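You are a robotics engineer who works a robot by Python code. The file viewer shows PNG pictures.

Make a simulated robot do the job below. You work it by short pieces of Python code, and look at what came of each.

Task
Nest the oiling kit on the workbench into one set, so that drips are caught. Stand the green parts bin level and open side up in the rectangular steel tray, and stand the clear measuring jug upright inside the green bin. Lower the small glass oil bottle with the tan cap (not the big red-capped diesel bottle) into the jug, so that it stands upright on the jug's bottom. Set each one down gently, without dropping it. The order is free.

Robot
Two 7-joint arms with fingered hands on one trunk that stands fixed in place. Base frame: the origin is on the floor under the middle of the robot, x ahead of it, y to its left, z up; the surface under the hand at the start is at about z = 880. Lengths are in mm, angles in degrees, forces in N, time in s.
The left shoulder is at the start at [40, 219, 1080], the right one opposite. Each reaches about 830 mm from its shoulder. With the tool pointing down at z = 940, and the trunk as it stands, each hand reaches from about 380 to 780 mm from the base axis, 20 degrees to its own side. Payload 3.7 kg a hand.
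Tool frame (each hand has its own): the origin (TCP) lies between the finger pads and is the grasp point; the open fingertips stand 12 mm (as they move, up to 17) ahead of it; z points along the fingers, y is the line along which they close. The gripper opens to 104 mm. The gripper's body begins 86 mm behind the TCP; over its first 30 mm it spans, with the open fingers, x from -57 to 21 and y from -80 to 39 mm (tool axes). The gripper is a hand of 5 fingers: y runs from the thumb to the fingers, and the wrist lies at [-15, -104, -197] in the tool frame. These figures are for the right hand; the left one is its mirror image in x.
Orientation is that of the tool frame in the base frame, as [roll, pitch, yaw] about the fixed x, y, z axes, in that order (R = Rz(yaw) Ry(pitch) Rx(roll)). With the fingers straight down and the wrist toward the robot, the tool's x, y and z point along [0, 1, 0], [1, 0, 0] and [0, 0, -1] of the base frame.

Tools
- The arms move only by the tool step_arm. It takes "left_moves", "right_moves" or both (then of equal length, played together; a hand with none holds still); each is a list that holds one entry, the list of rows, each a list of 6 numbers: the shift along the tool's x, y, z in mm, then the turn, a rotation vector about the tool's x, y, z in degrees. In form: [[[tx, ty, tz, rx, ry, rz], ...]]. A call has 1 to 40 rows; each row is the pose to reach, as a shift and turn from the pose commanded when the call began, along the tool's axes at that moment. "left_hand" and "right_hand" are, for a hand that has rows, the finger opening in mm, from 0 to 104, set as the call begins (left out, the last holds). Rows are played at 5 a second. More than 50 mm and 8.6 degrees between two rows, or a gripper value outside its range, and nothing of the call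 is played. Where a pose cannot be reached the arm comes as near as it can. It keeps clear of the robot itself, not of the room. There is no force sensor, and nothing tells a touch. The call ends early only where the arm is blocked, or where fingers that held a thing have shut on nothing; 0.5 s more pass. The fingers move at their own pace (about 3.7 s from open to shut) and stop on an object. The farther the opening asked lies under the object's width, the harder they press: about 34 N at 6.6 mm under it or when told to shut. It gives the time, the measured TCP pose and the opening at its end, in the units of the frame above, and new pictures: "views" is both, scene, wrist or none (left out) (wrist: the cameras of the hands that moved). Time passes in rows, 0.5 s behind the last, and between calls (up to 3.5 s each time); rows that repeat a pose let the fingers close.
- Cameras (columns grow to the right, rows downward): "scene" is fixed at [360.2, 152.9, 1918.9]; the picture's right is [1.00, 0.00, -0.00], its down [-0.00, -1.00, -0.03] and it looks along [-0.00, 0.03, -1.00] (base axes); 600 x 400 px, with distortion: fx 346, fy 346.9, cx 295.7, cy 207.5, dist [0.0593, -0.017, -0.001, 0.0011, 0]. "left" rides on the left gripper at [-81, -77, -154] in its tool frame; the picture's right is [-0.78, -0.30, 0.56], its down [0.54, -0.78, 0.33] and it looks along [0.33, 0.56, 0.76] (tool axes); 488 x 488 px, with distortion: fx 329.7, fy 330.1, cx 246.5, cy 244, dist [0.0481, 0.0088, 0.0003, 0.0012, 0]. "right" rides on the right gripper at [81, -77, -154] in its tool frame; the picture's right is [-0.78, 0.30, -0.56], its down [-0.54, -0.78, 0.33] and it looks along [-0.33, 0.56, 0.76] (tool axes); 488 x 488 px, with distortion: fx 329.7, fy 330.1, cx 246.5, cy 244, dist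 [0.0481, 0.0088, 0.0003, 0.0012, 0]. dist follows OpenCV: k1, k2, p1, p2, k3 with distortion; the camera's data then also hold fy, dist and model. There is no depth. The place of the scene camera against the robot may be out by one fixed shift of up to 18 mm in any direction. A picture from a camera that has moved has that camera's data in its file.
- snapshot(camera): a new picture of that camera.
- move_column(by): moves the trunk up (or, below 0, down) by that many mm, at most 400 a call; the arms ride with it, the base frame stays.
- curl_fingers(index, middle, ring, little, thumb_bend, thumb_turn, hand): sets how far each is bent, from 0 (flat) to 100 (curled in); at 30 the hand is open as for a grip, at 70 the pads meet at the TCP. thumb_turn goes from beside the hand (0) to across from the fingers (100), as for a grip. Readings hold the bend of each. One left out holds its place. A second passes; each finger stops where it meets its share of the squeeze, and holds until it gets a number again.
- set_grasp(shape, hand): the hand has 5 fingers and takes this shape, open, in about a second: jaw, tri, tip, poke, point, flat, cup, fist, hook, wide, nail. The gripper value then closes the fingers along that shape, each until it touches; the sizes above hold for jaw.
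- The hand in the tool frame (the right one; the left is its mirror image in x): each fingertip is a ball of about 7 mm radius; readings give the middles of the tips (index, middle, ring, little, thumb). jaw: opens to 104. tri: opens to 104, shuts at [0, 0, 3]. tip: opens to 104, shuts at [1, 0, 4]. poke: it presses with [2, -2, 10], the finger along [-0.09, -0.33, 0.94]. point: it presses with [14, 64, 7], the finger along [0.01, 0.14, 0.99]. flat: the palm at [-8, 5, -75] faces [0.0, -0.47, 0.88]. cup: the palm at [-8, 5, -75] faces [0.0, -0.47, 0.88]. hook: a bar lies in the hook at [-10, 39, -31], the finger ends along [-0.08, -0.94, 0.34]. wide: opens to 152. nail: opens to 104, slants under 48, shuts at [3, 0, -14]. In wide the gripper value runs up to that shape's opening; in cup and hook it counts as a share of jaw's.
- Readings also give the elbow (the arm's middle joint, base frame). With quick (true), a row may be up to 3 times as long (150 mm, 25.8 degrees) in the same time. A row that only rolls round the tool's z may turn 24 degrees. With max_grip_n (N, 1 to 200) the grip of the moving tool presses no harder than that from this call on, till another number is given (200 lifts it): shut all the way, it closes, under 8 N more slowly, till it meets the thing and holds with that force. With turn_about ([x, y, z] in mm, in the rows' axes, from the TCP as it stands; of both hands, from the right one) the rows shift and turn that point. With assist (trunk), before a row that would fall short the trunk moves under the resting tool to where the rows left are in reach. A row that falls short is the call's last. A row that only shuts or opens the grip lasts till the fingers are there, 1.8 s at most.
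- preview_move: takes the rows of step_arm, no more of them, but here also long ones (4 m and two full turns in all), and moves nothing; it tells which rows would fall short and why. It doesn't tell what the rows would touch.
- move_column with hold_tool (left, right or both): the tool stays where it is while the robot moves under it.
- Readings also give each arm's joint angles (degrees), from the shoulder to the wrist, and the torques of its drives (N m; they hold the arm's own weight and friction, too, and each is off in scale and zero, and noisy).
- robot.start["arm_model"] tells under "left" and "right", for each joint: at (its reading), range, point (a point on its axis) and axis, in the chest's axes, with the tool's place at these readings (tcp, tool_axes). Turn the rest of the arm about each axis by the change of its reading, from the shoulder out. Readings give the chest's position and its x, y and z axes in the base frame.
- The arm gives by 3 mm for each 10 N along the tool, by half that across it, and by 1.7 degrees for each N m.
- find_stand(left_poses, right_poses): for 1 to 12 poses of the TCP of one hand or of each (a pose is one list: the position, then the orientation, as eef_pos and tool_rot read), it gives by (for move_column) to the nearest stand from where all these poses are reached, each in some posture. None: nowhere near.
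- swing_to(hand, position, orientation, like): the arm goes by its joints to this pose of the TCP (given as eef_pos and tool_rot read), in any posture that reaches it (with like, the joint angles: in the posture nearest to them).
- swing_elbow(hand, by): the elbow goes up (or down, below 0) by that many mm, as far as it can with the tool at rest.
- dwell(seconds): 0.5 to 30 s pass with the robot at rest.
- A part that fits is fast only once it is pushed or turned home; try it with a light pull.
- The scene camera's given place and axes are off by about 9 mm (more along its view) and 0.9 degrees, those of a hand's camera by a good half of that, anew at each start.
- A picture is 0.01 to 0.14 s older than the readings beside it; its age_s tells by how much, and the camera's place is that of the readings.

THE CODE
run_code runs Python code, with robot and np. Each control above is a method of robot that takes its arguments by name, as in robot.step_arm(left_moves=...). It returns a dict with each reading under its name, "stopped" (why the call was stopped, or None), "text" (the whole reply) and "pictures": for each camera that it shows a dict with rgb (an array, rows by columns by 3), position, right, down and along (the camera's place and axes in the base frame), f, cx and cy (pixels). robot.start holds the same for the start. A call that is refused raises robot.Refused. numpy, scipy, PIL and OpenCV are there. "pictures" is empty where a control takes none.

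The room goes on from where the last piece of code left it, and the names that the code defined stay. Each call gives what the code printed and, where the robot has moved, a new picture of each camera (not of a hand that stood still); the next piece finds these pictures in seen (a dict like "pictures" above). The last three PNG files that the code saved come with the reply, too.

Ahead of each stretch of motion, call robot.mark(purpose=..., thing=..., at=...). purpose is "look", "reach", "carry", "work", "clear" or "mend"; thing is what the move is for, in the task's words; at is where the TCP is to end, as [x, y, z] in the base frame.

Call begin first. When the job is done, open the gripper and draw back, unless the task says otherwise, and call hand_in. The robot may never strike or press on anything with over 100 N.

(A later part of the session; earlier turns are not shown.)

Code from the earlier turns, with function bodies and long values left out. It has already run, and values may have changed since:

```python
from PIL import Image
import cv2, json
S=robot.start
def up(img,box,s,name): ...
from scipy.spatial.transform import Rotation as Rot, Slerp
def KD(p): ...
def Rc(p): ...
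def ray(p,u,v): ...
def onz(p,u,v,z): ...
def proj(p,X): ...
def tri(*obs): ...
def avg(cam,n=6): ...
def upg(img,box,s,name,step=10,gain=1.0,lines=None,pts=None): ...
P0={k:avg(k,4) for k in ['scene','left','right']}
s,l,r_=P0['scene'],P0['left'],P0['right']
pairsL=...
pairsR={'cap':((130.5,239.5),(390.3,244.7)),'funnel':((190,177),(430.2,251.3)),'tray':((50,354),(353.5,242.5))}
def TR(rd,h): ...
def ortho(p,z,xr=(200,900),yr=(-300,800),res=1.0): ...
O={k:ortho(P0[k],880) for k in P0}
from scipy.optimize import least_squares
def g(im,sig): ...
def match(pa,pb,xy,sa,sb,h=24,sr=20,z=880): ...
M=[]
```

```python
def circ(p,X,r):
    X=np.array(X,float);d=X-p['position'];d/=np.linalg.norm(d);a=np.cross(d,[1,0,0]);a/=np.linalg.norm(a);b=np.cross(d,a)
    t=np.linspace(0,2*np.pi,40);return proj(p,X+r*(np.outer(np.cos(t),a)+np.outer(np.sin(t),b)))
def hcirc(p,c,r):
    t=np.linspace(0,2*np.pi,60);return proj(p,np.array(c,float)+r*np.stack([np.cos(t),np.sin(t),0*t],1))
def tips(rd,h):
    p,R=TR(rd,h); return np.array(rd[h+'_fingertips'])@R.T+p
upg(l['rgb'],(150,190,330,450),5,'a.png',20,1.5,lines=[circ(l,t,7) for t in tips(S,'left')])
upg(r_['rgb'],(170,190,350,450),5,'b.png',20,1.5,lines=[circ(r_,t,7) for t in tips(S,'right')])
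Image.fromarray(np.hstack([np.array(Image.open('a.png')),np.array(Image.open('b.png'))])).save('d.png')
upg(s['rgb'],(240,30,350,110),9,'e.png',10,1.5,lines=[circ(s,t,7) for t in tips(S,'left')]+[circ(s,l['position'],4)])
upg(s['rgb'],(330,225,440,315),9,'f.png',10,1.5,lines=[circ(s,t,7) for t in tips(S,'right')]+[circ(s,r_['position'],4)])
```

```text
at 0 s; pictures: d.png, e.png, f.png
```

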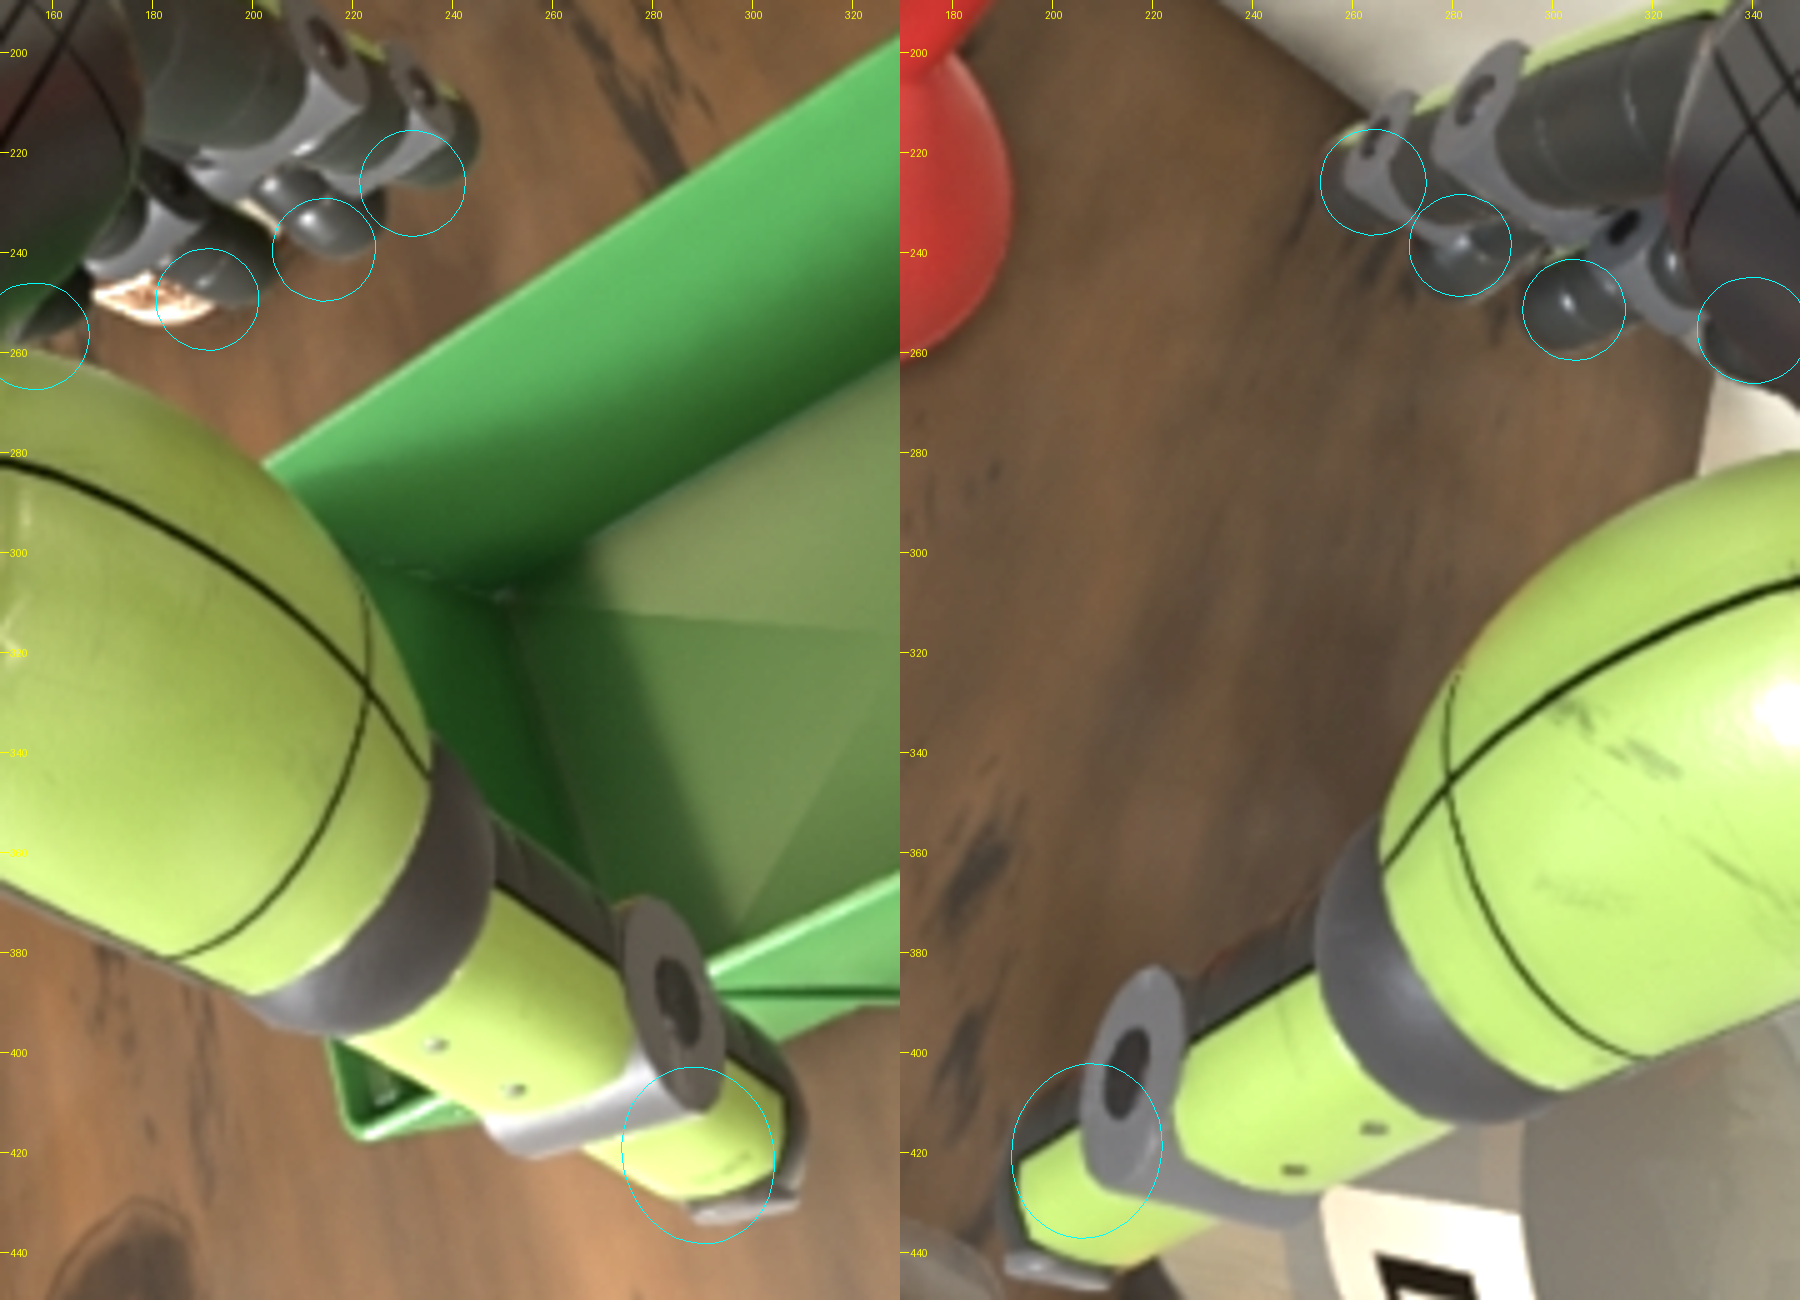

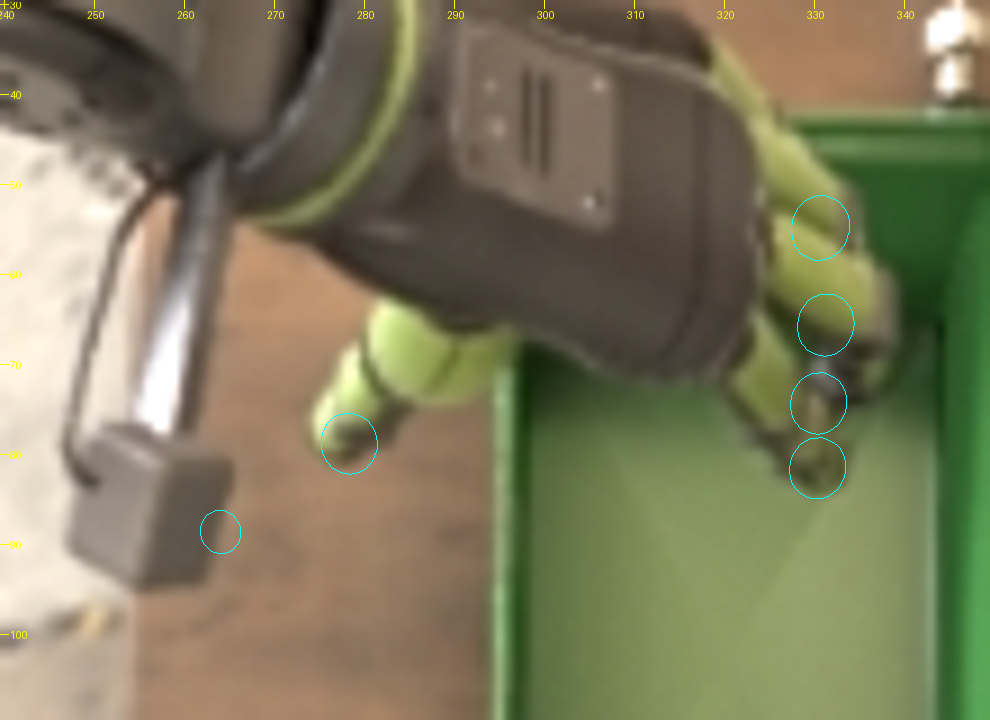

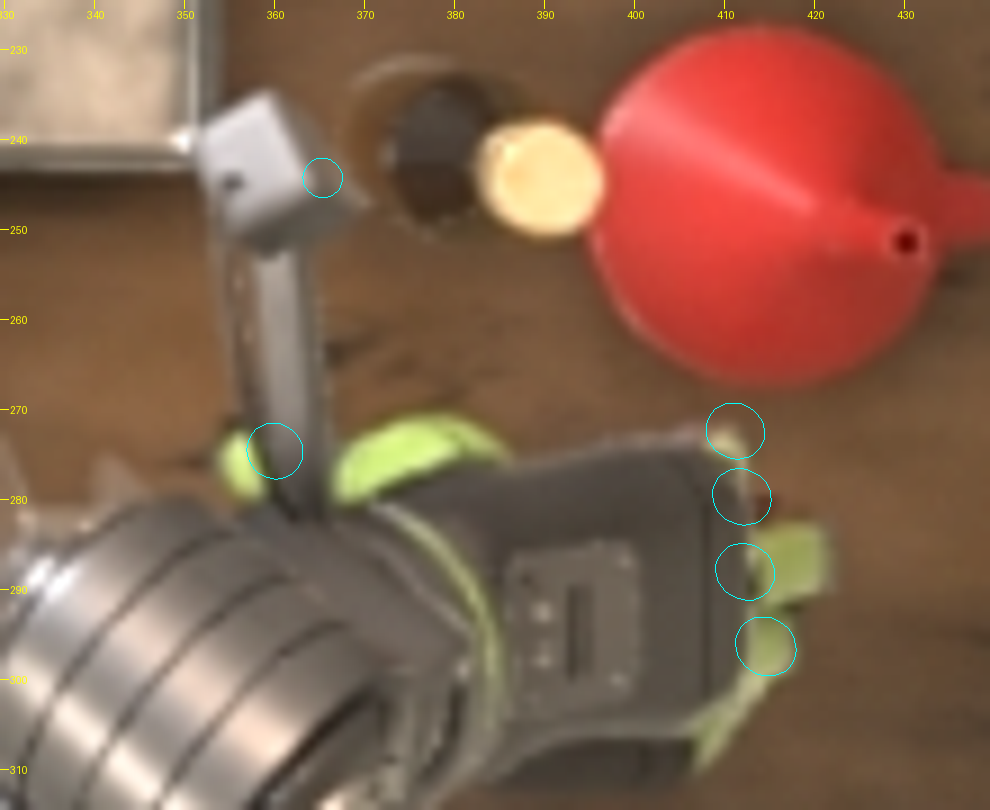

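```python
def corr(p,c):
    q=dict(p);R=Rc(p);U,_,Vt=np.linalg.svd(R);R=U@Vt
    q['position']=np.array(p['position'],float)+R@c[:3]
    R2=R@Rot.from_rotvec(np.radians(c[3:6])).as_matrix()
    q['right'],q['down'],q['along']=R2.T;return q
nom=np.array([[6,59,3],[-11,59,4],[-28,60,0],[-43,57,-19],[0,-59.5,2]],float)
def ntips(rd,h):
    p,R=TR(rd,h);t=nom*([-1,1,1] if h=='left' else [1,1,1]);return t@R.T+p
# observations
KN=[]  # (camname, pic, X, uv, sigma)
for X,uv,sg in zip(ntips(S,'left')[[0,1,2,4]],[(235.5,216.5),(216.5,231),(194.5,240.5),(293,412)],[1.5,1.5,1.5,3]): KN.append(('left',l,X,uv,sg))
for X,uv,sg in zip(ntips(S,'right')[[0,1,2,4]],[(264,226),(282.5,240),(304.5,249.5),(205,424)],[1.5,1.5,1.5,3]): KN.append(('right',r_,X,uv,sg))
KN.append(('scene',s,ntips(S,'left')[0],(330.5,81),1.0));KN.append(('scene',s,ntips(S,'left')[4],(277.7,78),1.0))
KN.append(('scene',s,ntips(S,'right')[4],(358,275),1.5))
TB=[((a,P0[a],ua),(b,P0[b],ub)) for a,ua,b,ub in M]
FR=[[('right',r_,(130.5,238.5)),('scene',s,(390.3,244.5))],[('right',r_,(190,176.5)),('scene',s,(430.2,251.4))]]
def fit():
    idx={'scene':0,'left':6,'right':12}
    def res(x):
        C=lambda n,p:corr(p,x[idx[n]:idx[n]+6]);r=[]
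        r+=list(x[0:3]/[9,9,12])+list(x[3:6]/0.6)+list(x[6:9]/3.5)+list(x[9:12]/0.4)+list(x[12:15]/3.5)+list(x[15:18]/0.4)+[x[18]/6]
        for n,p,X,uv,sg in KN: r+=list((proj(C(n,p),X)[0]-uv)/sg)
        for (a,pa,ua),(b,pb,ub) in TB: r+=list((onz(C(a,pa),*ua,880+x[18])-onz(C(b,pb),*ub,880+x[18]))[:2]/0.8)
        for ob in FR:
            (o1,d1),(o2,d2)=[ray(C(n,p),*uv) for n,p,uv in ob];n_=np.cross(d1,d2);r.append((o1-o2)@n_/np.linalg.norm(n_)/1.2)
        return np.array(r)
    o=least_squares(res,np.zeros(19),diff_step=None,x_scale=1.0,method='lm')
    cov=np.linalg.inv(o.jac.T@o.jac)
    print(o.x.round(2),o.cost);print(np.sqrt(np.diag(cov)).round(2))
    return {n:o.x[i:i+6] for n,i in idx.items()},880+o.x[18]
CAL,ZT=fit()
sc,lc,rc=[corr(P0[k],CAL[k]) for k in ['scene','left','right']]
for k,(a,b) in pairsL.items(): print(k,tri((lc,*a),(sc,*b)), onz(lc,*a,ZT+3).round(),onz(sc,*b,ZT+3).round())
for k,(a,b) in pairsR.items(): print(k,tri((rc,*a),(sc,*b)))
print('edges',[onz(sc,*q,ZT).round() for q in [(249.5,353),(462.5,359),(461.5,200),(254,100)]])
```

```text
[ 4.16 -1.55  6.14 -0.08 -0.05 -0.64 -0.78  5.21  0.33 -0.14 -0.34 -0.15
  0.01 -1.08  2.77 -0.24  0.12 -0.01  2.69] 6.530318233637285
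[4.93 4.48 3.2  0.28 0.31 0.19 1.   0.97 1.6  0.21 0.21 0.16 1.17 1.26
 1.72 0.29 0.27 0.24 3.14]
far front top (array([ 502.9,  379.9, 1001.8]), [0.2, 0.2]) [583. 377. 886.] [521. 409. 886.]
near front top (array([ 354.6,  379.1, 1015.1]), [1.0, 1.0]) [382. 377. 886.] [352. 411. 886.]
bot far back (array([498. , 605.6, 882.3]), [0.9, 0.9]) [496. 603. 886.] [497. 605. 886.]
centre (array([431.7, 497.4, 873.9]), [3.7, 3.7]) [427. 491. 886.] [432. 497. 886.]
tray corner (array([523.8, 372. , 920.6]), [2.3, 2.3]) [543. 369. 886.] [531. 382. 886.]
cap (array([ 594. ,   88.7, 1052.2]), [0.1, 0.1])
funnel (array([ 707.6,   69.9, 1007.3]), [0.2, 0.2])
tray (array([527. ,  83.5, 911. ]), [1.0, 1.0])
edges [array([ 229., -243.,  883.]), array([ 843., -248.,  883.]), array([845., 209., 883.]), array([231., 501., 883.])]
at 0 s; pictures: none, as the robot has not moved
```

```python
for z in [995,1000,1005]:
    print(z,'L',[onz(lc,*q,z).round(1).tolist() for q in [(356,180),(448,308),(219.5,417),(203,282),(291,383.5)]])
    print(z,'S',[onz(sc,*q,z).round(1).tolist() for q in [(351.3,131.8),(293.8,131),(352.7,41.7),(294.3,70)]])
print('bin bottom near',[onz(lc,*q,ZT).round(1).tolist() for q in [(457,332),(305,398),(427,348),(376,369.5),(330,389)]])
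print('tray',[onz(sc,*q,911).round(1).tolist() for q in [(279,139.3),(355,139.7),(354.3,243.5),(277.7,242.5)]])
print('tray L',[onz(lc,*q,911).round(1).tolist() for q in [(376,196),(487,127)]],'R',[onz(rc,*q,911).round(1).tolist() for q in [(0,330),(45,349),(51,360),(0,441)]])
print('jug bottom',[onz(sc,*q,ZT+3).round(1).tolist() for q in [(308.3,259.3),(308.3,292.7),(291.7,276),(324.8,276)]])
for z in [1000,1010,1020,1030]: print('jug rim',z,[onz(sc,*q,z).round(1).tolist() for q in [(310,262.2),(310,310),(333.3,286),(281.5,285)]])
print('handle',tri((rc,128,435),(sc,341,275.5)),[onz(rc,*q,1010).round() for q in [(167,439),(190,455),(183,487),(153,487)]])
print('bottle base',[onz(rc,*q,ZT+3).round(1).tolist() for q in [(56,293),(84,316),(66,310),(60,277)]])
print('cap', [onz(rc,*q,1052).round(1).tolist() for q in [(152,241),(109,236),(128,219.5),(133,258)]])
for z in (1100,1150,1200):print('diesel cap',z,onz(sc,381.5,359.5,z).round())
print('diesel base',onz(rc,221,442,ZT).round(),onz(rc,235,457,ZT).round())
upg(s['rgb'],(270,245,410,385),9,'b.png',10,1.7)
upg(r_['rgb'],(60,330,488,488),4,'c.png',20,1.5)
```

```text
995 L [[508.4, 379.0, 995.0], [358.7, 379.4, 995.0], [358.0, 618.9, 995.0], [509.8, 597.4, 995.0], [357.0, 529.4, 995.0]]
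995 S [[504.8, 381.1, 995.0], [352.2, 382.0, 995.0], [505.3, 618.1, 995.0], [351.7, 543.3, 995.0]]
1000 L [[505.0, 379.2, 1000.0], [357.7, 379.5, 1000.0], [357.0, 615.1, 1000.0], [506.3, 594.0, 1000.0], [356.0, 527.0, 1000.0]]
1000 S [[504.1, 379.8, 1000.0], [352.3, 380.8, 1000.0], [504.5, 615.6, 1000.0], [351.7, 541.2, 1000.0]]
1005 L [[501.5, 379.3, 1005.0], [356.7, 379.6, 1005.0], [356.0, 611.3, 1005.0], [502.8, 590.5, 1005.0], [355.0, 524.7, 1005.0]]
1005 S [[503.3, 378.6, 1005.0], [352.4, 379.6, 1005.0], [503.7, 613.1, 1005.0], [351.8, 539.1, 1005.0]]
bin bottom near [[357.1, 383.7, 882.7], [357.4, 570.9, 882.7], [354.2, 417.1, 882.7], [354.6, 476.1, 882.7], [355.2, 536.1, 882.7]]
tray [[308.4, 378.4, 911.0], [528.6, 379.0, 911.0], [529.0, 79.7, 911.0], [308.3, 79.9, 911.0]]
tray L [[529.2, 369.1, 911.0], [528.0, 239.6, 911.0]] R [[529.9, 128.1, 911.0], [529.5, 90.3, 911.0], [523.5, 81.0, 911.0], [462.1, 79.2, 911.0]]
jug bottom [[397.9, 29.7, 885.7], [398.8, -67.6, 885.7], [349.4, -19.7, 885.7], [446.9, -18.4, 885.7]]
jug rim 1000 [[398.7, 36.1, 1000.0], [399.8, -87.2, 1000.0], [460.1, -24.7, 1000.0], [324.6, -23.9, 1000.0]]
jug rim 1010 [[398.3, 37.4, 1010.0], [399.4, -84.6, 1010.0], [459.0, -22.7, 1010.0], [325.1, -21.9, 1010.0]]
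jug rim 1020 [[398.0, 38.7, 1020.0], [399.0, -81.9, 1020.0], [458.0, -20.7, 1020.0], [325.5, -20.0, 1020.0]]
jug rim 1030 [[397.6, 40.0, 1030.0], [398.6, -79.3, 1030.0], [456.9, -18.8, 1030.0], [326.0, -18.0, 1030.0]]
handle (array([491.8, -12.5, 909.8]), [0.4, 0.4]) [array([ 497.,   -8., 1010.]), array([ 493.,  -30., 1010.]), array([ 475.,  -32., 1010.]), array([ 470.,  -11., 1010.])]
bottle base [[581.6, 110.8, 885.7], [573.2, 76.1, 885.7], [571.1, 93.8, 885.7], [597.4, 116.7, 885.7]]
cap [[601.6, 76.0, 1052.0], [588.3, 101.4, 1052.0], [606.1, 97.3, 1052.0], [583.3, 81.0, 1052.0]]
diesel cap 1100 [ 560. -169. 1100.]
diesel cap 1150 [ 548. -149. 1150.]
diesel cap 1200 [ 536. -129. 1200.]
diesel base [ 517. -127.  883.] [ 509. -151.  883.]
at 0 s; pictures: b.png, c.png
```

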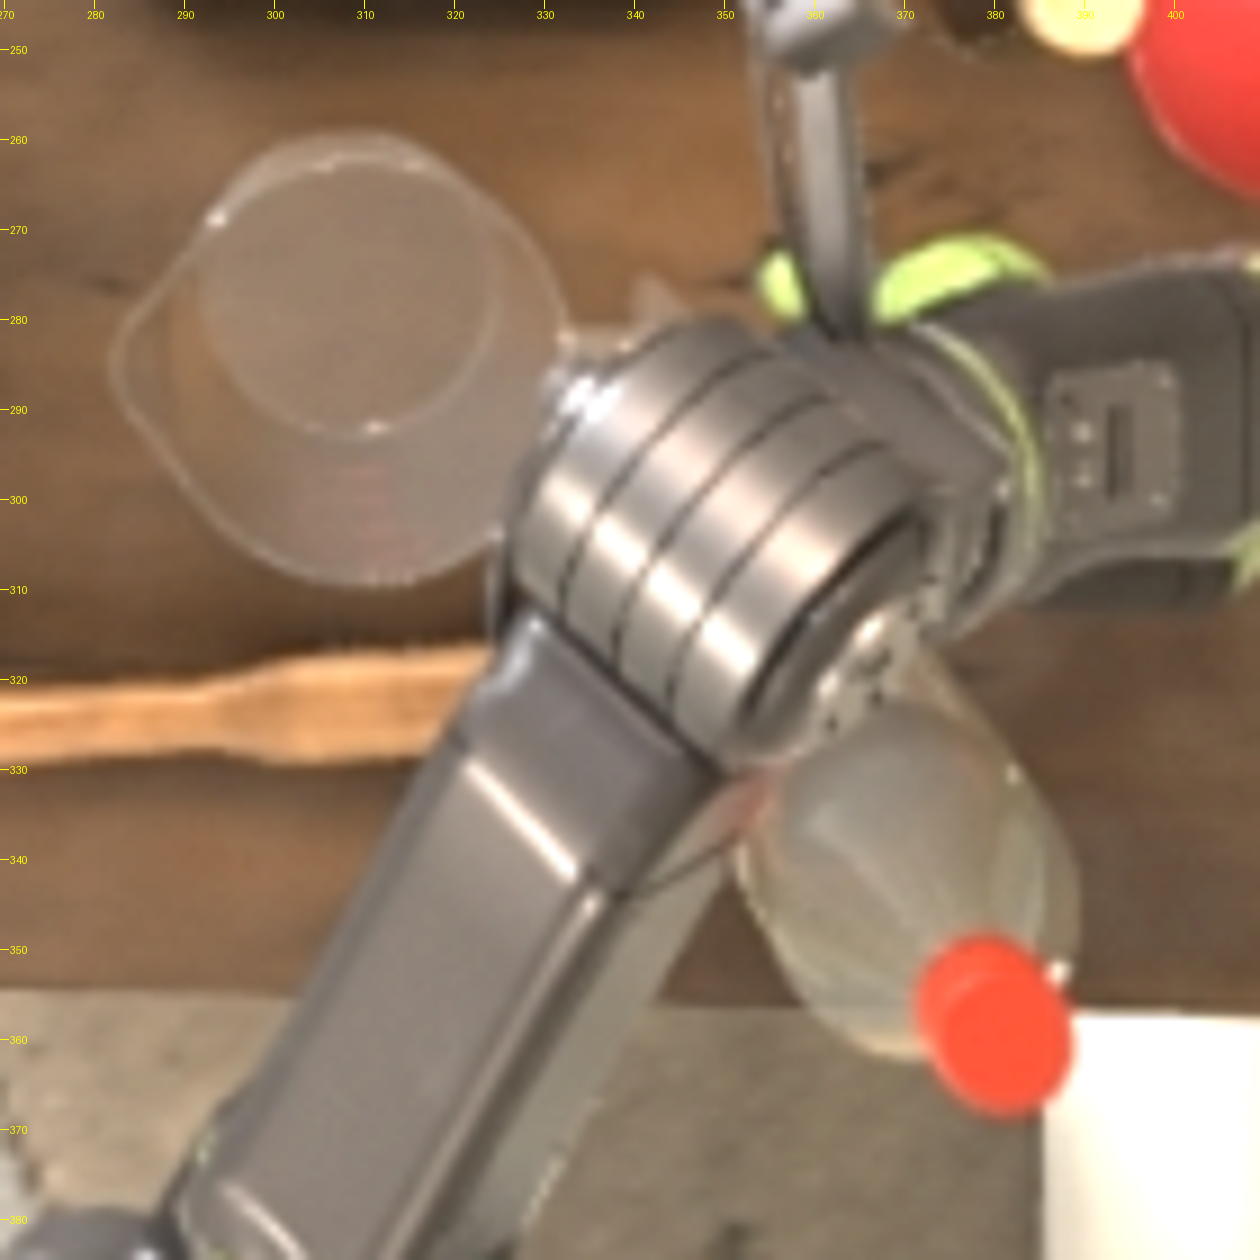

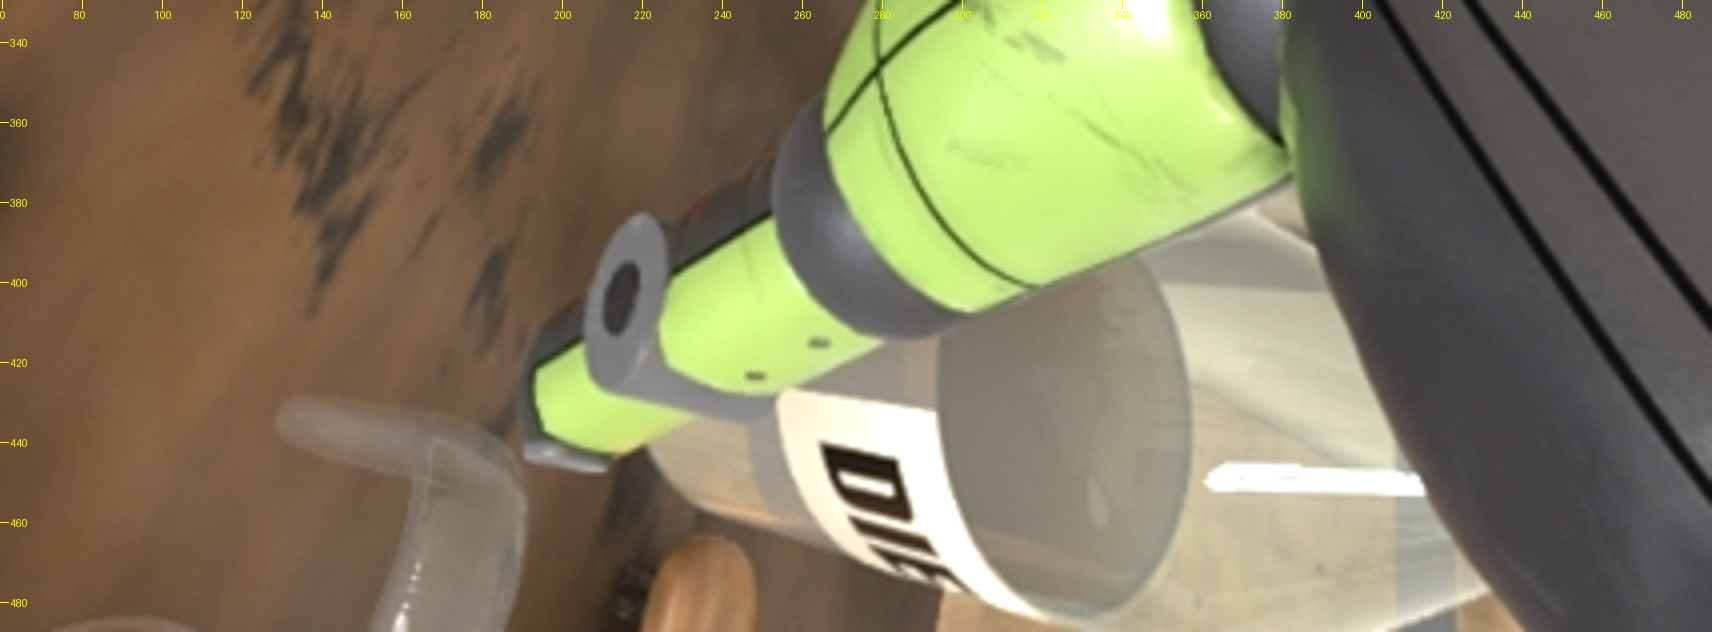

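```python
RD=np.array([[0,1,0],[1,0,0],[0,0,-1.]]).T
def ori(psi=0,alpha=0,phi=0):
    # psi: azimuth of tool y; alpha: fingers lean toward tool y; phi about tool y
    return Rot.from_euler('z',psi,degrees=True).as_matrix()@RD@Rot.from_euler('y',phi,degrees=True).as_matrix()@Rot.from_euler('x',-alpha,degrees=True).as_matrix()
print(ori(0,10).round(2))
CMD={h:(np.array(S[h+'_eef_pos'],float),RD.copy()) for h in ['left','right']}
def rows(h,poses,base=None):
    p0,R0=base or CMD[h]
    return [[float(v) for v in list(R0.T@(np.array(p,float)-p0))+list(Rot.from_matrix(R0.T@R).as_rotvec(degrees=True))] for p,R in poses]
def prev(h,poses):
    r=robot.preview_move(**{h+'_moves':[rows(h,poses)]});print(r['text']);return r
def eul(R): return [float(v) for v in Rot.from_matrix(R).as_euler('xyz',degrees=True)]
for a in [0,6,12]:
    R=ori(0,a);print('alpha',a)
    r=prev('left',[((357,498,1040),R),((357,498,952),R),((357,498,1015),R),((350,230,1015),R),((350,230,954),R)])
print(r.keys())
prev('right',[((398,-19,1080),ori(90)),((398,-19,1010),ori(90)),((398,-19,1170),ori(90)),((420,240,1170),ori(0)),((420,240,1015),ori(0)),((420,240,1110),ori(0)),((594,89,1110),ori(30)),((594,89,1044),ori(30)),((594,89,1225),ori(30)),((420,240,1225),ori(45)),((420,240,1050),ori(45))])
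# index finger geometry from the right camera
p,R=TR(S,'right')
for nm,uv in [('dip',(265,216)),('pip',(285.5,209.5)),('palm edge',(327,215)),('th ip',(214.5,404.5)),('th mcp',(372,330))]:
    o,d=ray(rc,*uv);o=R.T@(o-p);d=R.T@d
    print(nm,[(o+d*(x-o[0])/d[0]).round().tolist() for x in (8,12,16,20,24)])
```

```text
[[ 0.    0.98  0.17]
 [ 1.    0.    0.  ]
 [ 0.    0.17 -0.98]]
alpha 0
left hand would fall short: row 5 (row 5: joint 4 at its end (1 is at the shoulder); short by 19.0 mm and 0.0 degrees; the last pose is in reach with the trunk moved by -50.0 mm; with assist the robot looks for a place from which the rows are in reach)
left fingertips at the last pose, as now bent (base frame): [[407.0, 223.0, 952.0], [408.0, 240.0, 951.0], [409.0, 257.0, 955.0], [406.0, 272.0, 974.0], [290.0, 229.0, 953.0]]
alpha 6
left hand would fall short: row 4, 5 (row 4: joint 4 at its end (1 is at the shoulder); short by 23.0 mm and 0.0 degrees; the last pose is in reach with the trunk moved by -100.0 mm; with assist the robot looks for a place from which the rows are in reach)
left fingertips at the last pose, as now bent (base frame): [[407.0, 223.0, 958.0], [408.0, 240.0, 957.0], [409.0, 257.0, 961.0], [404.0, 272.0, 980.0], [290.0, 229.0, 947.0]]
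alpha 12
left hand would fall short: row 4, 5 (row 4: joint 4 at its end (1 is at the shoulder); short by 87.0 mm and 0.0 degrees; the last pose is in reach with the trunk moved by -150.0 mm; with assist the robot looks for a place from which the rows are in reach)
left fingertips at the last pose, as now bent (base frame): [[406.0, 223.0, 964.0], [407.0, 240.0, 963.0], [408.0, 257.0, 967.0], [401.0, 272.0, 985.0], [292.0, 229.0, 941.0]]
dict_keys(['stopped', 'text', 'left hand would fall short', 'left fingertips at the last pose, as now bent (base frame)', 'pictures'])
right hand would fall short: row 1, 2, 3, 4, 5, 6, 9, 10 (row 1: joint 7 at its end (1 is at the shoulder); short by 45.0 mm and 23.0 degrees; another posture of the arm reaches the last pose; with assist the robot looks for a place from which the rows are in reach)
right fingertips at the last pose, as now bent (base frame): [[456.0, 285.0, 1048.0], [469.0, 274.0, 1047.0], [481.0, 262.0, 1051.0], [490.0, 249.0, 1070.0], [377.0, 198.0, 1049.0]]
dip [[8.0, 65.0, 2.0], [12.0, 58.0, -6.0], [16.0, 50.0, -15.0], [20.0, 43.0, -23.0], [24.0, 35.0, -32.0]]
pip [[8.0, 58.0, -22.0], [12.0, 51.0, -29.0], [16.0, 44.0, -36.0], [20.0, 36.0, -43.0], [24.0, 29.0, -50.0]]
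palm edge [[8.0, 32.0, -61.0], [12.0, 27.0, -66.0], [16.0, 21.0, -71.0], [20.0, 15.0, -76.0], [24.0, 9.0, -81.0]]
th ip [[8.0, -53.0, -15.0], [12.0, -54.0, -22.0], [16.0, -55.0, -30.0], [20.0, -57.0, -37.0], [24.0, -58.0, -44.0]]
th mcp [[8.0, -30.0, -91.0], [12.0, -32.0, -95.0], [16.0, -35.0, -98.0], [20.0, -37.0, -101.0], [24.0, -39.0, -105.0]]
at 0 s; pictures: scene
```

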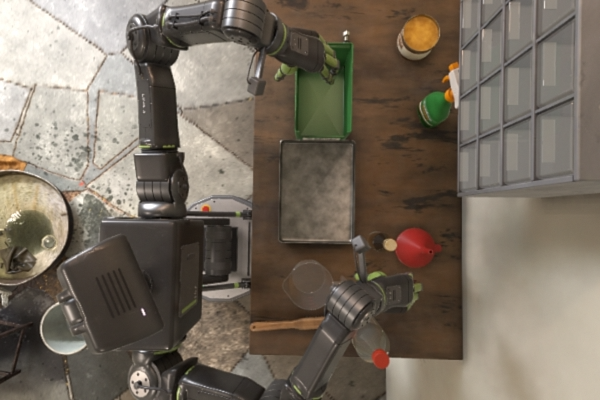

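```python
AM=S['arm_model'];CH=np.array(S['chest position']);CA=np.array(S['chest axes']).T
def fk(h,q,dz=0):
    m=AM[h];R=np.eye(3);t=np.zeros(3);pts=[]
    for i in range(7):
        a=np.array(m['axis'][i]);a=a/np.linalg.norm(a);p=np.array(m['point'][i])
        pts.append(R@p+t)
        Ri=cv2.Rodrigues(a*np.radians(q[i]-m['at'][i]))[0]
        t=t+R@(p-Ri@p);R=R@Ri
    o=CH+[0,0,dz]
    return CA@(R@np.array(m['tcp'])+t)+o,CA@R@np.array(m['tool_axes']).T,np.array(pts)@CA.T+o
OFF={h:np.array(S[h+'_eef_pos'])-fk(h,AM[h]['at'])[0] for h in AM};print(OFF)
def ik(h,p,R,q0,dz=0,w=0.02):
    lo,hi=np.array(AM[h]['range']).T;q0=np.array(q0,float)
    def res(q):
        P_,R_,_=fk(h,q,dz)
        m=np.minimum(q-lo,hi-q)
        return np.r_[P_+OFF[h]-p,3*Rot.from_matrix(R_@R.T).as_rotvec(degrees=True),w*(q-q0),0.15*np.maximum(0,15-m)]
    o=least_squares(res,np.clip(q0,lo+.1,hi-.1),bounds=(lo,hi));q=o.x
    return q,np.linalg.norm(o.fun[:6]),np.minimum(q-lo,hi-q)
def chain(h,poses,q0=None,dz=0):
    q=np.array(AM[h]['at'] if q0 is None else q0)
    for p,R in poses:
        q,e,m=ik(h,np.array(p,float),R,q,dz);pts=fk(h,q,dz)[2]
        print('  ',tuple(np.round(p).astype(int).tolist()),q.round().astype(int).tolist(),'err %.1f margin %.0f j%d'%(e,m.min(),m.argmin()+1),'elb',pts[3].round().astype(int).tolist(),'wr',pts[5].round().astype(int).tolist())
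    return q
for a,dz in [(0,0),(8,-120),(8,154)]:
    R=ori(0,a);print('near wall',a,dz);chain('left',[((357,498,1040),R),((357,498,952),R),((357,498,1005),R),((352,230,1005),R),((352,230,954),R)],dz=dz)
for a in [0,-15,-25]:
    R=ori(0,a);print('far wall',a);chain('left',[((501,498,1040),R),((501,498,952),R),((501,498,1005),R),((492,230,1005),R),((492,230,954),R)])
for a in [0,10]:
    R=ori(-90,a);print('back wall',a);chain('left',[((428,610,1040),R),((428,610,952),R),((428,610,1005),R),((420,342,1005),R),((420,342,954),R)])
for p1,p2 in [(-90,0),(-60,30),(-110,-20)]:
    print('left jug',p1);chain('left',[((398,200,1080),ori(p1/2)),((398,-19,1080),ori(p1)),((398,-19,1010),ori(p1)),((398,-19,1160),ori(p1)),((420,220,1160),ori(p2)),((420,220,1015),ori(p2))])
for p1,p2 in [(60,-30),(70,-20),(90,0),(-45,45)]:
    print('right jug',p1);chain('right',[((480,0,1100),ori(p1/2)),((398,-19,1080),ori(p1)),((398,-19,1010),ori(p1)),((398,-19,1160),ori(p1)),((420,240,1160),ori(p2)),((420,240,1015),ori(p2))])
```

```text
, 144, 20, -93, 30] err 18.1 margin 0 j4 elb [50, 394, 968] wr [243, 251, 1137]
far wall 0
   (501, 498, 1040) [-24, 111, 32, 82, 106, -62, 4] err 0.0 margin 36 j2 elb [106, 512, 1187] wr [395, 512, 1239]
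   (501, 498, 952) [-29, 106, 28, 88, 99, -52, 8] err 0.0 margin 37 j1 elb [101, 523, 1155] wr [395, 512, 1151]
   (501, 498, 1005) [-25, 109, 30, 85, 103, -58, 6] err 0.0 margin 38 j2 elb [103, 517, 1173] wr [395, 512, 1204]
   (492, 230, 1005) [-35, 132, 44, 113, 89, -55, 61] err 0.0 margin 15 j2 elb [178, 445, 1256] wr [386, 244, 1204]
   (492, 230, 954) [-40, 132, 41, 117, 79, -51, 69] err 0.0 margin 15 j2 elb [193, 447, 1240] wr [386, 244, 1153]
far wall -15
   (501, 498, 1040) [-37, 123, 38, 66, 116, -75, -3] err 0.0 margin 24 j2 elb [161, 481, 1216] wr [449, 512, 1259]
   (501, 498, 952) [-42, 118, 35, 74, 112, -64, 1] err 0.0 margin 24 j1 elb [157, 496, 1185] wr [449, 512, 1171]
   (501, 498, 1005) [-38, 120, 36, 70, 114, -70, -1] err 0.0 margin 27 j2 elb [157, 488, 1203] wr [449, 512, 1224]
   (492, 230, 1005) [-47, 134, 58, 99, 102, -71, 47] err 0.0 margin 13 j2 elb [218, 436, 1230] wr [440, 244, 1224]
   (492, 230, 954) [-52, 133, 55, 103, 97, -66, 51] err 0.0 margin 14 j2 elb [226, 440, 1213] wr [440, 244, 1173]
far wall -25
   (501, 498, 1040) [-46, 130, 41, 52, 120, -85, -8] err 0.0 margin 17 j2 elb [204, 454, 1219] wr [488, 512, 1264]
   (501, 498, 952) [-51, 125, 39, 62, 118, -74, -4] err 0.0 margin 15 j1 elb [197, 473, 1189] wr [488, 512, 1176]
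   (501, 498, 1005) [-47, 128, 40, 57, 119, -81, -6] err 0.0 margin 19 j1 elb [199, 463, 1207] wr [488, 512, 1229]
   (492, 230, 1005) [-53, 138, 62, 89, 109, -80, 41] err 0.0 margin 9 j2 elb [242, 418, 1224] wr [479, 244, 1229]
   (492, 230, 954) [-54, 138, 56, 93, 107, -72, 43] err 0.0 margin 9 j2 elb [247, 420, 1215] wr [479, 244, 1178]
back wall 0
   (428, 610, 1040) [-55, 128, 19, 17, 164, -115, -125] err 31.8 margin 0 j5 elb [213, 466, 1181] wr [406, 679, 1242]
   (428, 610, 952) [-66, 125, 25, 18, 164, -110, -129] err 20.7 margin 0 j1 elb [220, 475, 1140] wr [418, 690, 1157]
   (428, 610, 1005) [-61, 127, 23, 14, 164, -115, -127] err 25.5 margin 0 j6 elb [222, 468, 1159] wr [413, 685, 1208]
   (420, 342, 1005) [-34, 118, 35, 87, 150, -81, -80] err 0.0 margin 14 j5 elb [144, 494, 1203] wr [433, 445, 1204]
   (420, 342, 954) [-39, 116, 33, 90, 148, -75, -83] err 0.0 margin 16 j5 elb [147, 499, 1187] wr [433, 445, 1153]
back wall 10
   (428, 610, 1040) [-54, 124, 26, 19, 164, -115, -122] err 48.0 margin 0 j5 elb [197, 479, 1173] wr [388, 696, 1226]
   (428, 610, 952) [-66, 121, 31, 20, 164, -112, -127] err 37.8 margin 0 j1 elb [205, 486, 1135] wr [400, 705, 1146]
   (428, 610, 1005) [-61, 123, 30, 17, 164, -115, -124] err 42.1 margin 0 j6 elb [206, 481, 1154] wr [395, 701, 1193]
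   (420, 342, 1005) [-47, 111, 51, 84, 150, -85, -80] err 0.0 margin 14 j5 elb [142, 510, 1159] wr [433, 478, 1182]
   (420, 342, 954) [-51, 110, 48, 86, 149, -80, -85] err 0.0 margin 15 j5 elb [142, 514, 1145] wr [433, 478, 1131]
left jug -90
   (398, 200, 1080) [-22, 122, 48, 115, 125, -58, 1] err 0.0 margin 25 j2 elb [120, 482, 1241] wr [333, 283, 1279]
   (398, -19, 1080) [-62, 147, 90, 101, 129, -60, -21] err 19.9 margin 0 j2 elb [284, 376, 1209] wr [398, 112, 1267]
   (398, -19, 1010) [-66, 147, 83, 106, 124, -53, -22] err 13.9 margin 0 j1 elb [293, 376, 1190] wr [402, 104, 1202]
   (398, -19, 1160) [-54, 147, 90, 95, 137, -64, -23] err 32.8 margin 0 j2 elb [262, 376, 1244] wr [388, 127, 1337]
   (420, 220, 1160) [-30, 128, 72, 108, 103, -86, 54] err 0.0 margin 19 j2 elb [152, 457, 1259] wr [314, 234, 1359]
   (420, 220, 1015) [-42, 120, 64, 128, 85, -74, 67] err 0.0 margin 16 j4 elb [162, 485, 1205] wr [314, 234, 1214]
left jug -60
   (398, 200, 1080) [-18, 124, 45, 120, 116, -57, 23] err 0.0 margin 23 j2 elb [110, 475, 1256] wr [313, 264, 1279]
   (398, -19, 1080) [-58, 147, 90, 109, 108, -59, 21] err 12.8 margin 0 j2 elb [275, 376, 1225] wr [352, 96, 1271]
   (398, -19, 1010) [-66, 147, 87, 115, 97, -55, 26] err 7.7 margin 0 j2 elb [293, 376, 1192] wr [355, 89, 1205]
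   (398, -19, 1160) [-49, 147, 90, 102, 119, -62, 15] err 23.8 margin 0 j2 elb [250, 376, 1260] wr [345, 111, 1342]
   (420, 220, 1160) [-32, 137, 73, 106, 98, -101, 84] err 0.0 margin 10 j2 elb [175, 423, 1283] wr [320, 180, 1359]
   (420, 220, 1015) [-44, 131, 66, 126, 84, -91, 101] err 0.0 margin 16 j2 elb [200, 447, 1234] wr [320, 180, 1214]
left jug -110
   (398, 200, 1080) [-26, 121, 51, 112, 131, -60, -12] err 0.0 margin 26 j2 elb [129, 483, 1234] wr [348, 293, 1279]
   (398, -19, 1080) [-64, 147, 90, 97, 139, -64, -45] err 34.8 margin 0 j2 elb [289, 376, 1200] wr [419, 120, 1262]
   (398, -19, 1010) [-66, 147, 81, 102, 137, -57, -49] err 29.1 margin 0 j2 elb [293, 376, 1190] wr [422, 113, 1199]
   (398, -19, 1160) [-56, 147, 90, 92, 146, -68, -46] err 48.0 margin 0 j2 elb [268, 376, 1236] wr [408, 136, 1331]
   (420, 220, 1160) [-33, 124, 73, 105, 110, -80, 31] err 0.0 margin 23 j2 elb [150, 472, 1239] wr [325, 269, 1359]
   (420, 220, 1015) [-44, 115, 65, 125, 92, -65, 40] err 0.0 margin 19 j4 elb [148, 501, 1182] wr [325, 269, 1214]
right jug 60
   (480, 0, 1100) [105, 22, -67, 94, -100, 90, -137] err 0.0 margin 25 j6 elb [329, -319, 1164] wr [395, -66, 1299]
   (398, -19, 1080) [96, 30, -57, 109, -86, 88, -158] err 0.0 margin 14 j7 elb [320, -362, 1120] wr [357, -118, 1279]
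   (398, -19, 1010) [88, 33, -61, 116, -94, 81, -157] err 0.0 margin 15 j7 elb [314, -378, 1079] wr [357, -118, 1209]
   (398, -19, 1160) [102, 23, -49, 97, -84, 98, -160] err 0.0 margin 12 j7 elb [328, -328, 1156] wr [357, -118, 1359]
   (420, 240, 1160) [136, -23, -90, 53, -82, 98, -78] err 47.8 margin 0 j2 elb [237, -76, 1284] wr [299, 204, 1348]
   (420, 240, 1015) [116, -23, -90, 67, -98, 98, -65] err 37.7 margin 0 j2 elb [295, -76, 1205] wr [314, 217, 1215]
right jug 70
   (480, 0, 1100) [104, 22, -66, 94, -98, 89, -143] err 0.0 margin 26 j6 elb [330, -321, 1159] wr [401, -73, 1299]
   (398, -19, 1080) [88, 25, -46, 106, -87, 95, -169] err 0.1 margin 3 j7 elb [334, -337, 1081] wr [374, -123, 1279]
   (398, -19, 1010) [82, 30, -54, 113, -91, 86, -170] err 0.1 margin 2 j7 elb [320, -365, 1051] wr [374, -123, 1209]
   (398, -19, 1160) [98, 20, -44, 94, -83, 101, -170] err 0.1 margin 2 j7 elb [337, -314, 1138] wr [374, -123, 1359]
   (420, 240, 1160) [136, -23, -90, 53, -83, 95, -87] err 36.6 margin 0 j2 elb [237, -76, 1284] wr [300, 203, 1349]
   (420, 240, 1015) [116, -23, -90, 67, -100, 95, -73] err 26.7 margin 0 j2 elb [295, -76, 1205] wr [312, 217, 1213]
right jug 90
   (480, 0, 1100) [101, 22, -63, 92, -95, 87, -154] err 0.0 margin 18 j7 elb [332, -323, 1147] wr [415, -85, 1299]
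   (398, -19, 1080) [80, 15, -34, 105, -90, 108, -172] err 43.9 margin 0 j7 elb [348, -287, 1045] wr [373, -117, 1283]
   (398, -19, 1010) [82, 27, -52, 114, -90, 89, -172] err 48.1 margin 0 j7 elb [328, -349, 1049] wr [362, -108, 1214]
   (398, -19, 1160) [89, 9, -27, 94, -87, 115, -172] err 41.9 margin 0 j7 elb [354, -259, 1094] wr [377, -126, 1355]
   (420, 240, 1160) [135, -23, -90, 51, -82, 88, -105] err 15.2 margin 0 j2 elb [239, -76, 1282] wr [308, 201, 1353]
   (420, 240, 1015) [116, -23, -90, 67, -101, 89, -90] err 4.4 margin 0 j2 elb [295, -76, 1204] wr [313, 217, 1213]
right jug -45
   (480, 0, 1100) [125, 10, -92, 87, -93, 101, -85] err 0.0 margin 14 j6 elb [299, -255, 1259] wr [376, 25, 1299]
   (398, -19, 1080) [140, 7, -105, 99, -71, 101, -55] err 0.0 margin 14 j6 elb [247, -240, 1320] wr [311, 43, 1278]
   (398, -19, 1010) [135, 6, -109, 106, -76, 94, -47] err 0.0 margin 21 j6 elb [270, -233, 1299] wr [311, 43, 1208]
   (398, -19, 1160) [152, 5, -111, 87, -62, 101, -69] err 0.0 margin 14 j6 elb [193, -225, 1358] wr [311, 43, 1358]
   (420, 240, 1160) [132, -16, -91, 54, -68, 71, -150] err 0.1 margin 7 j2 elb [263, -113, 1280] wr [355, 155, 1358]
   (420, 240, 1015) [118, -12, -96, 76, -87, 59, -132] err 0.0 margin 11 j2 elb [310, -135, 1224] wr [355, 155, 1214]
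at 0 s; pictures: none, as the robot has not moved
```

```python
from scipy.ndimage import gaussian_filter1d
def path(h,wps,v=30,w=6,acc=9,blend=15,vend=4,v0=4,slow=0):
    # wps: [(p,R)]; v mm a row, w deg a row; rounded corners; eased start and end
    ps=[CMD[h][0]]+[np.array(p,float) for p,R in wps];Rs=Rot.from_matrix([CMD[h][1]]+[R for p,R in wps])
    d=[max(np.linalg.norm(ps[i+1]-ps[i]),np.degrees((Rs[i].inv()*Rs[i+1]).magnitude())*v/w,1e-3) for i in range(len(wps))]
    sk=np.r_[0,np.cumsum(d)];L=sk[-1];n=max(int(L*2),20);ss=np.linspace(0,L,n)
    X=np.stack([np.interp(ss,sk,np.array(ps)[:,k]) for k in range(3)],1)
    RV=(Rs[0].inv()*Slerp(sk,Rs)(np.clip(ss,0,L))).as_rotvec()
    Y=np.hstack([X,RV])
    if len(wps)>1 and blend>0:
        E=np.vstack([2*Y[0]-Y[:0:-1],Y,2*Y[-1]-Y[-2::-1]]);Y=gaussian_filter1d(E,min(blend*n/L,n/5),axis=0)[n-1:2*n-1]
    vel=np.minimum(v,np.minimum(np.sqrt(v0**2+2*acc*ss),np.sqrt(vend**2+2*acc*np.maximum(0,L-slow-ss))))
    t=np.r_[0,np.cumsum(np.diff(ss)/(.5*(vel[1:]+vel[:-1])))];N=max(1,int(np.ceil(t[-1])))
    tt=np.linspace(0,t[-1],N+1)[1:];Z=np.stack([np.interp(tt,t,Y[:,k]) for k in range(6)],1)
    out=[(z[:3],(Rs[0]*Rot.from_rotvec(z[3:])).as_matrix()) for z in Z];out[-1]=(ps[-1],wps[-1][1]);return out
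LAST={'rd':S};LOG=[]
def show(r,h):
    print('t',r.get('t'),'stopped',r['stopped'])
    for k in ['eef_pos','tool_rot','grip_width','bend','fingertips','joint angles','joint torques']: print(' ',k,r.get(h+'_'+k))
    print('  chest',r.get('chest position'))
def play(h,poses,grip=None,**kw):
    a={h+'_moves':[rows(h,poses)]}
    if grip is not None:a[h+'_hand']=grip
    r=robot.step_arm(**a,**kw);CMD[h]=(np.array(poses[-1][0],float),poses[-1][1]);LAST['rd']=r;LOG.append(r)
    show(r,h);e=np.array(r[h+'_eef_pos'])-CMD[h][0];print('  rows',len(poses),'err',e.round(1))
    if r['stopped'] or np.linalg.norm(e)>5: print(r['text']);raise RuntimeError('check')
    return r
def ok(h,poses):
    r=robot.preview_move(**{h+'_moves':[rows(h,poses)]});print(r['text'].split('\n')[0]);return r
Rb=ori(0,-10)
pp=path('left',[((501,498,1075),Rb),((501,498,1040),Rb)])
r=ok('left',pp+[((501,498,952),Rb),((501,498,1005),Rb),((492,230,1005),ori(0,-18)),((492,230,954),ori(0,-18))])
print(r['text'])
if 'row' not in str(r.get('left hand would fall short','')).replace('no row',''):
    robot.mark(purpose='reach',thing='green parts bin',at=[501,498,955])
    play('left',pp,56)
```

```text
every row is in reach
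every row is in reach
left fingertips at the last pose, as now bent (base frame): [[545.0, 223.0, 934.0], [546.0, 240.0, 933.0], [548.0, 257.0, 936.0], [551.0, 272.0, 955.0], [434.0, 229.0, 971.0]]
t 3.0 stopped None
  eef_pos [498.6, 498.1, 1042.0]
  tool_rot [-169.9, 0.1, 90.0]
  grip_width 55.2
  bend [49.0, 49.0, 48.0, 49.0, 48.0, 100.0]
  fingertips [[-6.1, 34.7, 3.9], [10.5, 34.8, 3.8], [27.0, 36.7, -0.2], [42.0, 37.1, -12.2], [0.8, -36.2, 3.6]]
  joint angles [-30.0, 119.9, 32.3, 72.1, 115.2, -69.5, -0.8]
  joint torques [16.81, 9.55, 5.68, -1.4, -0.07, 0.14, 0.12]
  chest [1.4, 2.7, 1079.4]
  rows 9 err [-2.4  0.1  2. ]
at 3 s; pictures: scene, left
```

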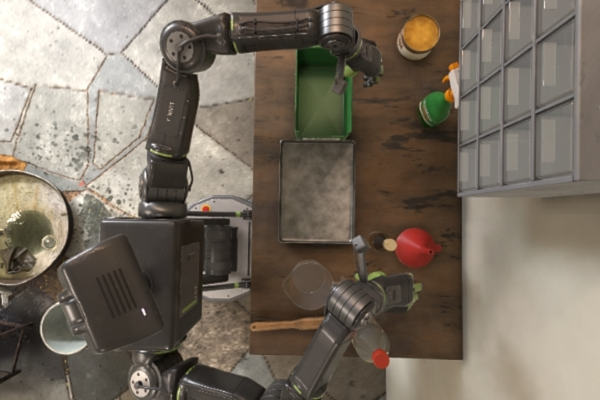

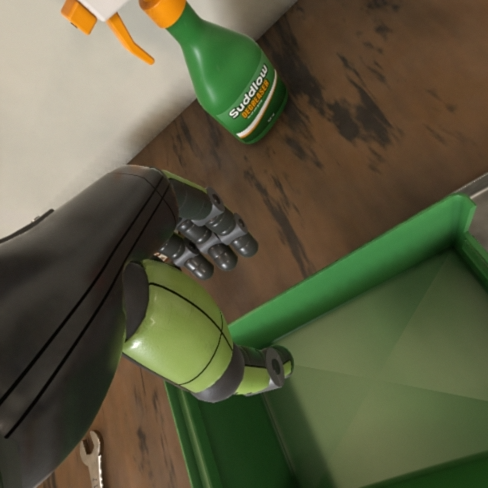

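```python
l1=seen['left'];l1c=corr(l1,CAL['left'])
def line(p,a,b,n=20): return proj(p,np.linspace(a,b,n))
def box(p,x0,x1,y0,y1,z):
    c=[(x0,y0,z),(x1,y0,z),(x1,y1,z),(x0,y1,z)];return [line(p,c[i],c[(i+1)%4]) for i in range(4)]
upg(l1['rgb'],(120,150,488,488),4,'a.png',20,1.4,lines=[line(l1c,(504,380,1002),(504,615,1002)),line(l1c,(420,615,1002),(504,615,1002)),line(l1c,(497,387,885),(497,604,885))])
for xy in [(650,498),(660,440),(655,365),(690,385),(745,295),(590,500)]:
    c,ua,ub,d=match(l1c,lc,xy,1,1,z=ZT);print(xy,round(float(c),2),d,tri((l1c,*ua),(lc,*ub)))
    if c>.85:TB.append((('left',l1,ua),('left',l,ub)))
print(tri((l1c,461,194),(lc,355.5,180)))
print(onz(l1c,230,324,1002),onz(l1c,455,195,1002))
```

```text
(650, 498) 1.0 (np.float32(1.7), np.float32(-0.9)) (array([645.5, 495.7, 890. ]), [0.6, 0.6])
(660, 440) 1.0 (np.float32(1.8), np.float32(-0.9)) (array([656.8, 439.1, 888. ]), [0.7, 0.7])
(655, 365) 1.0 (np.float32(1.9), np.float32(-0.9)) (array([653.5, 364.9, 885.9]), [0.8, 0.8])
(690, 385) 1.0 (np.float32(1.9), np.float32(-0.8)) (array([688.1, 384.8, 886.1]), [0.7, 0.7])
(745, 295) 0.47 (np.float32(10.4), np.float32(17.2)) (array([676.5, 324.4, 956. ]), [1.1, 1.1])
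(590, 500) 0.7 (np.float32(10.1), np.float32(-1.0)) (array([574.4, 490.5, 918.1]), [1.1, 1.1])
(array([ 496.8,  380.5, 1011.6]), [0.8, 0.8])
[ 501.81351519  542.57074171 1002.        ] [ 500.09589308  381.63620347 1002.        ]
at 3 s; pictures: a.png
```

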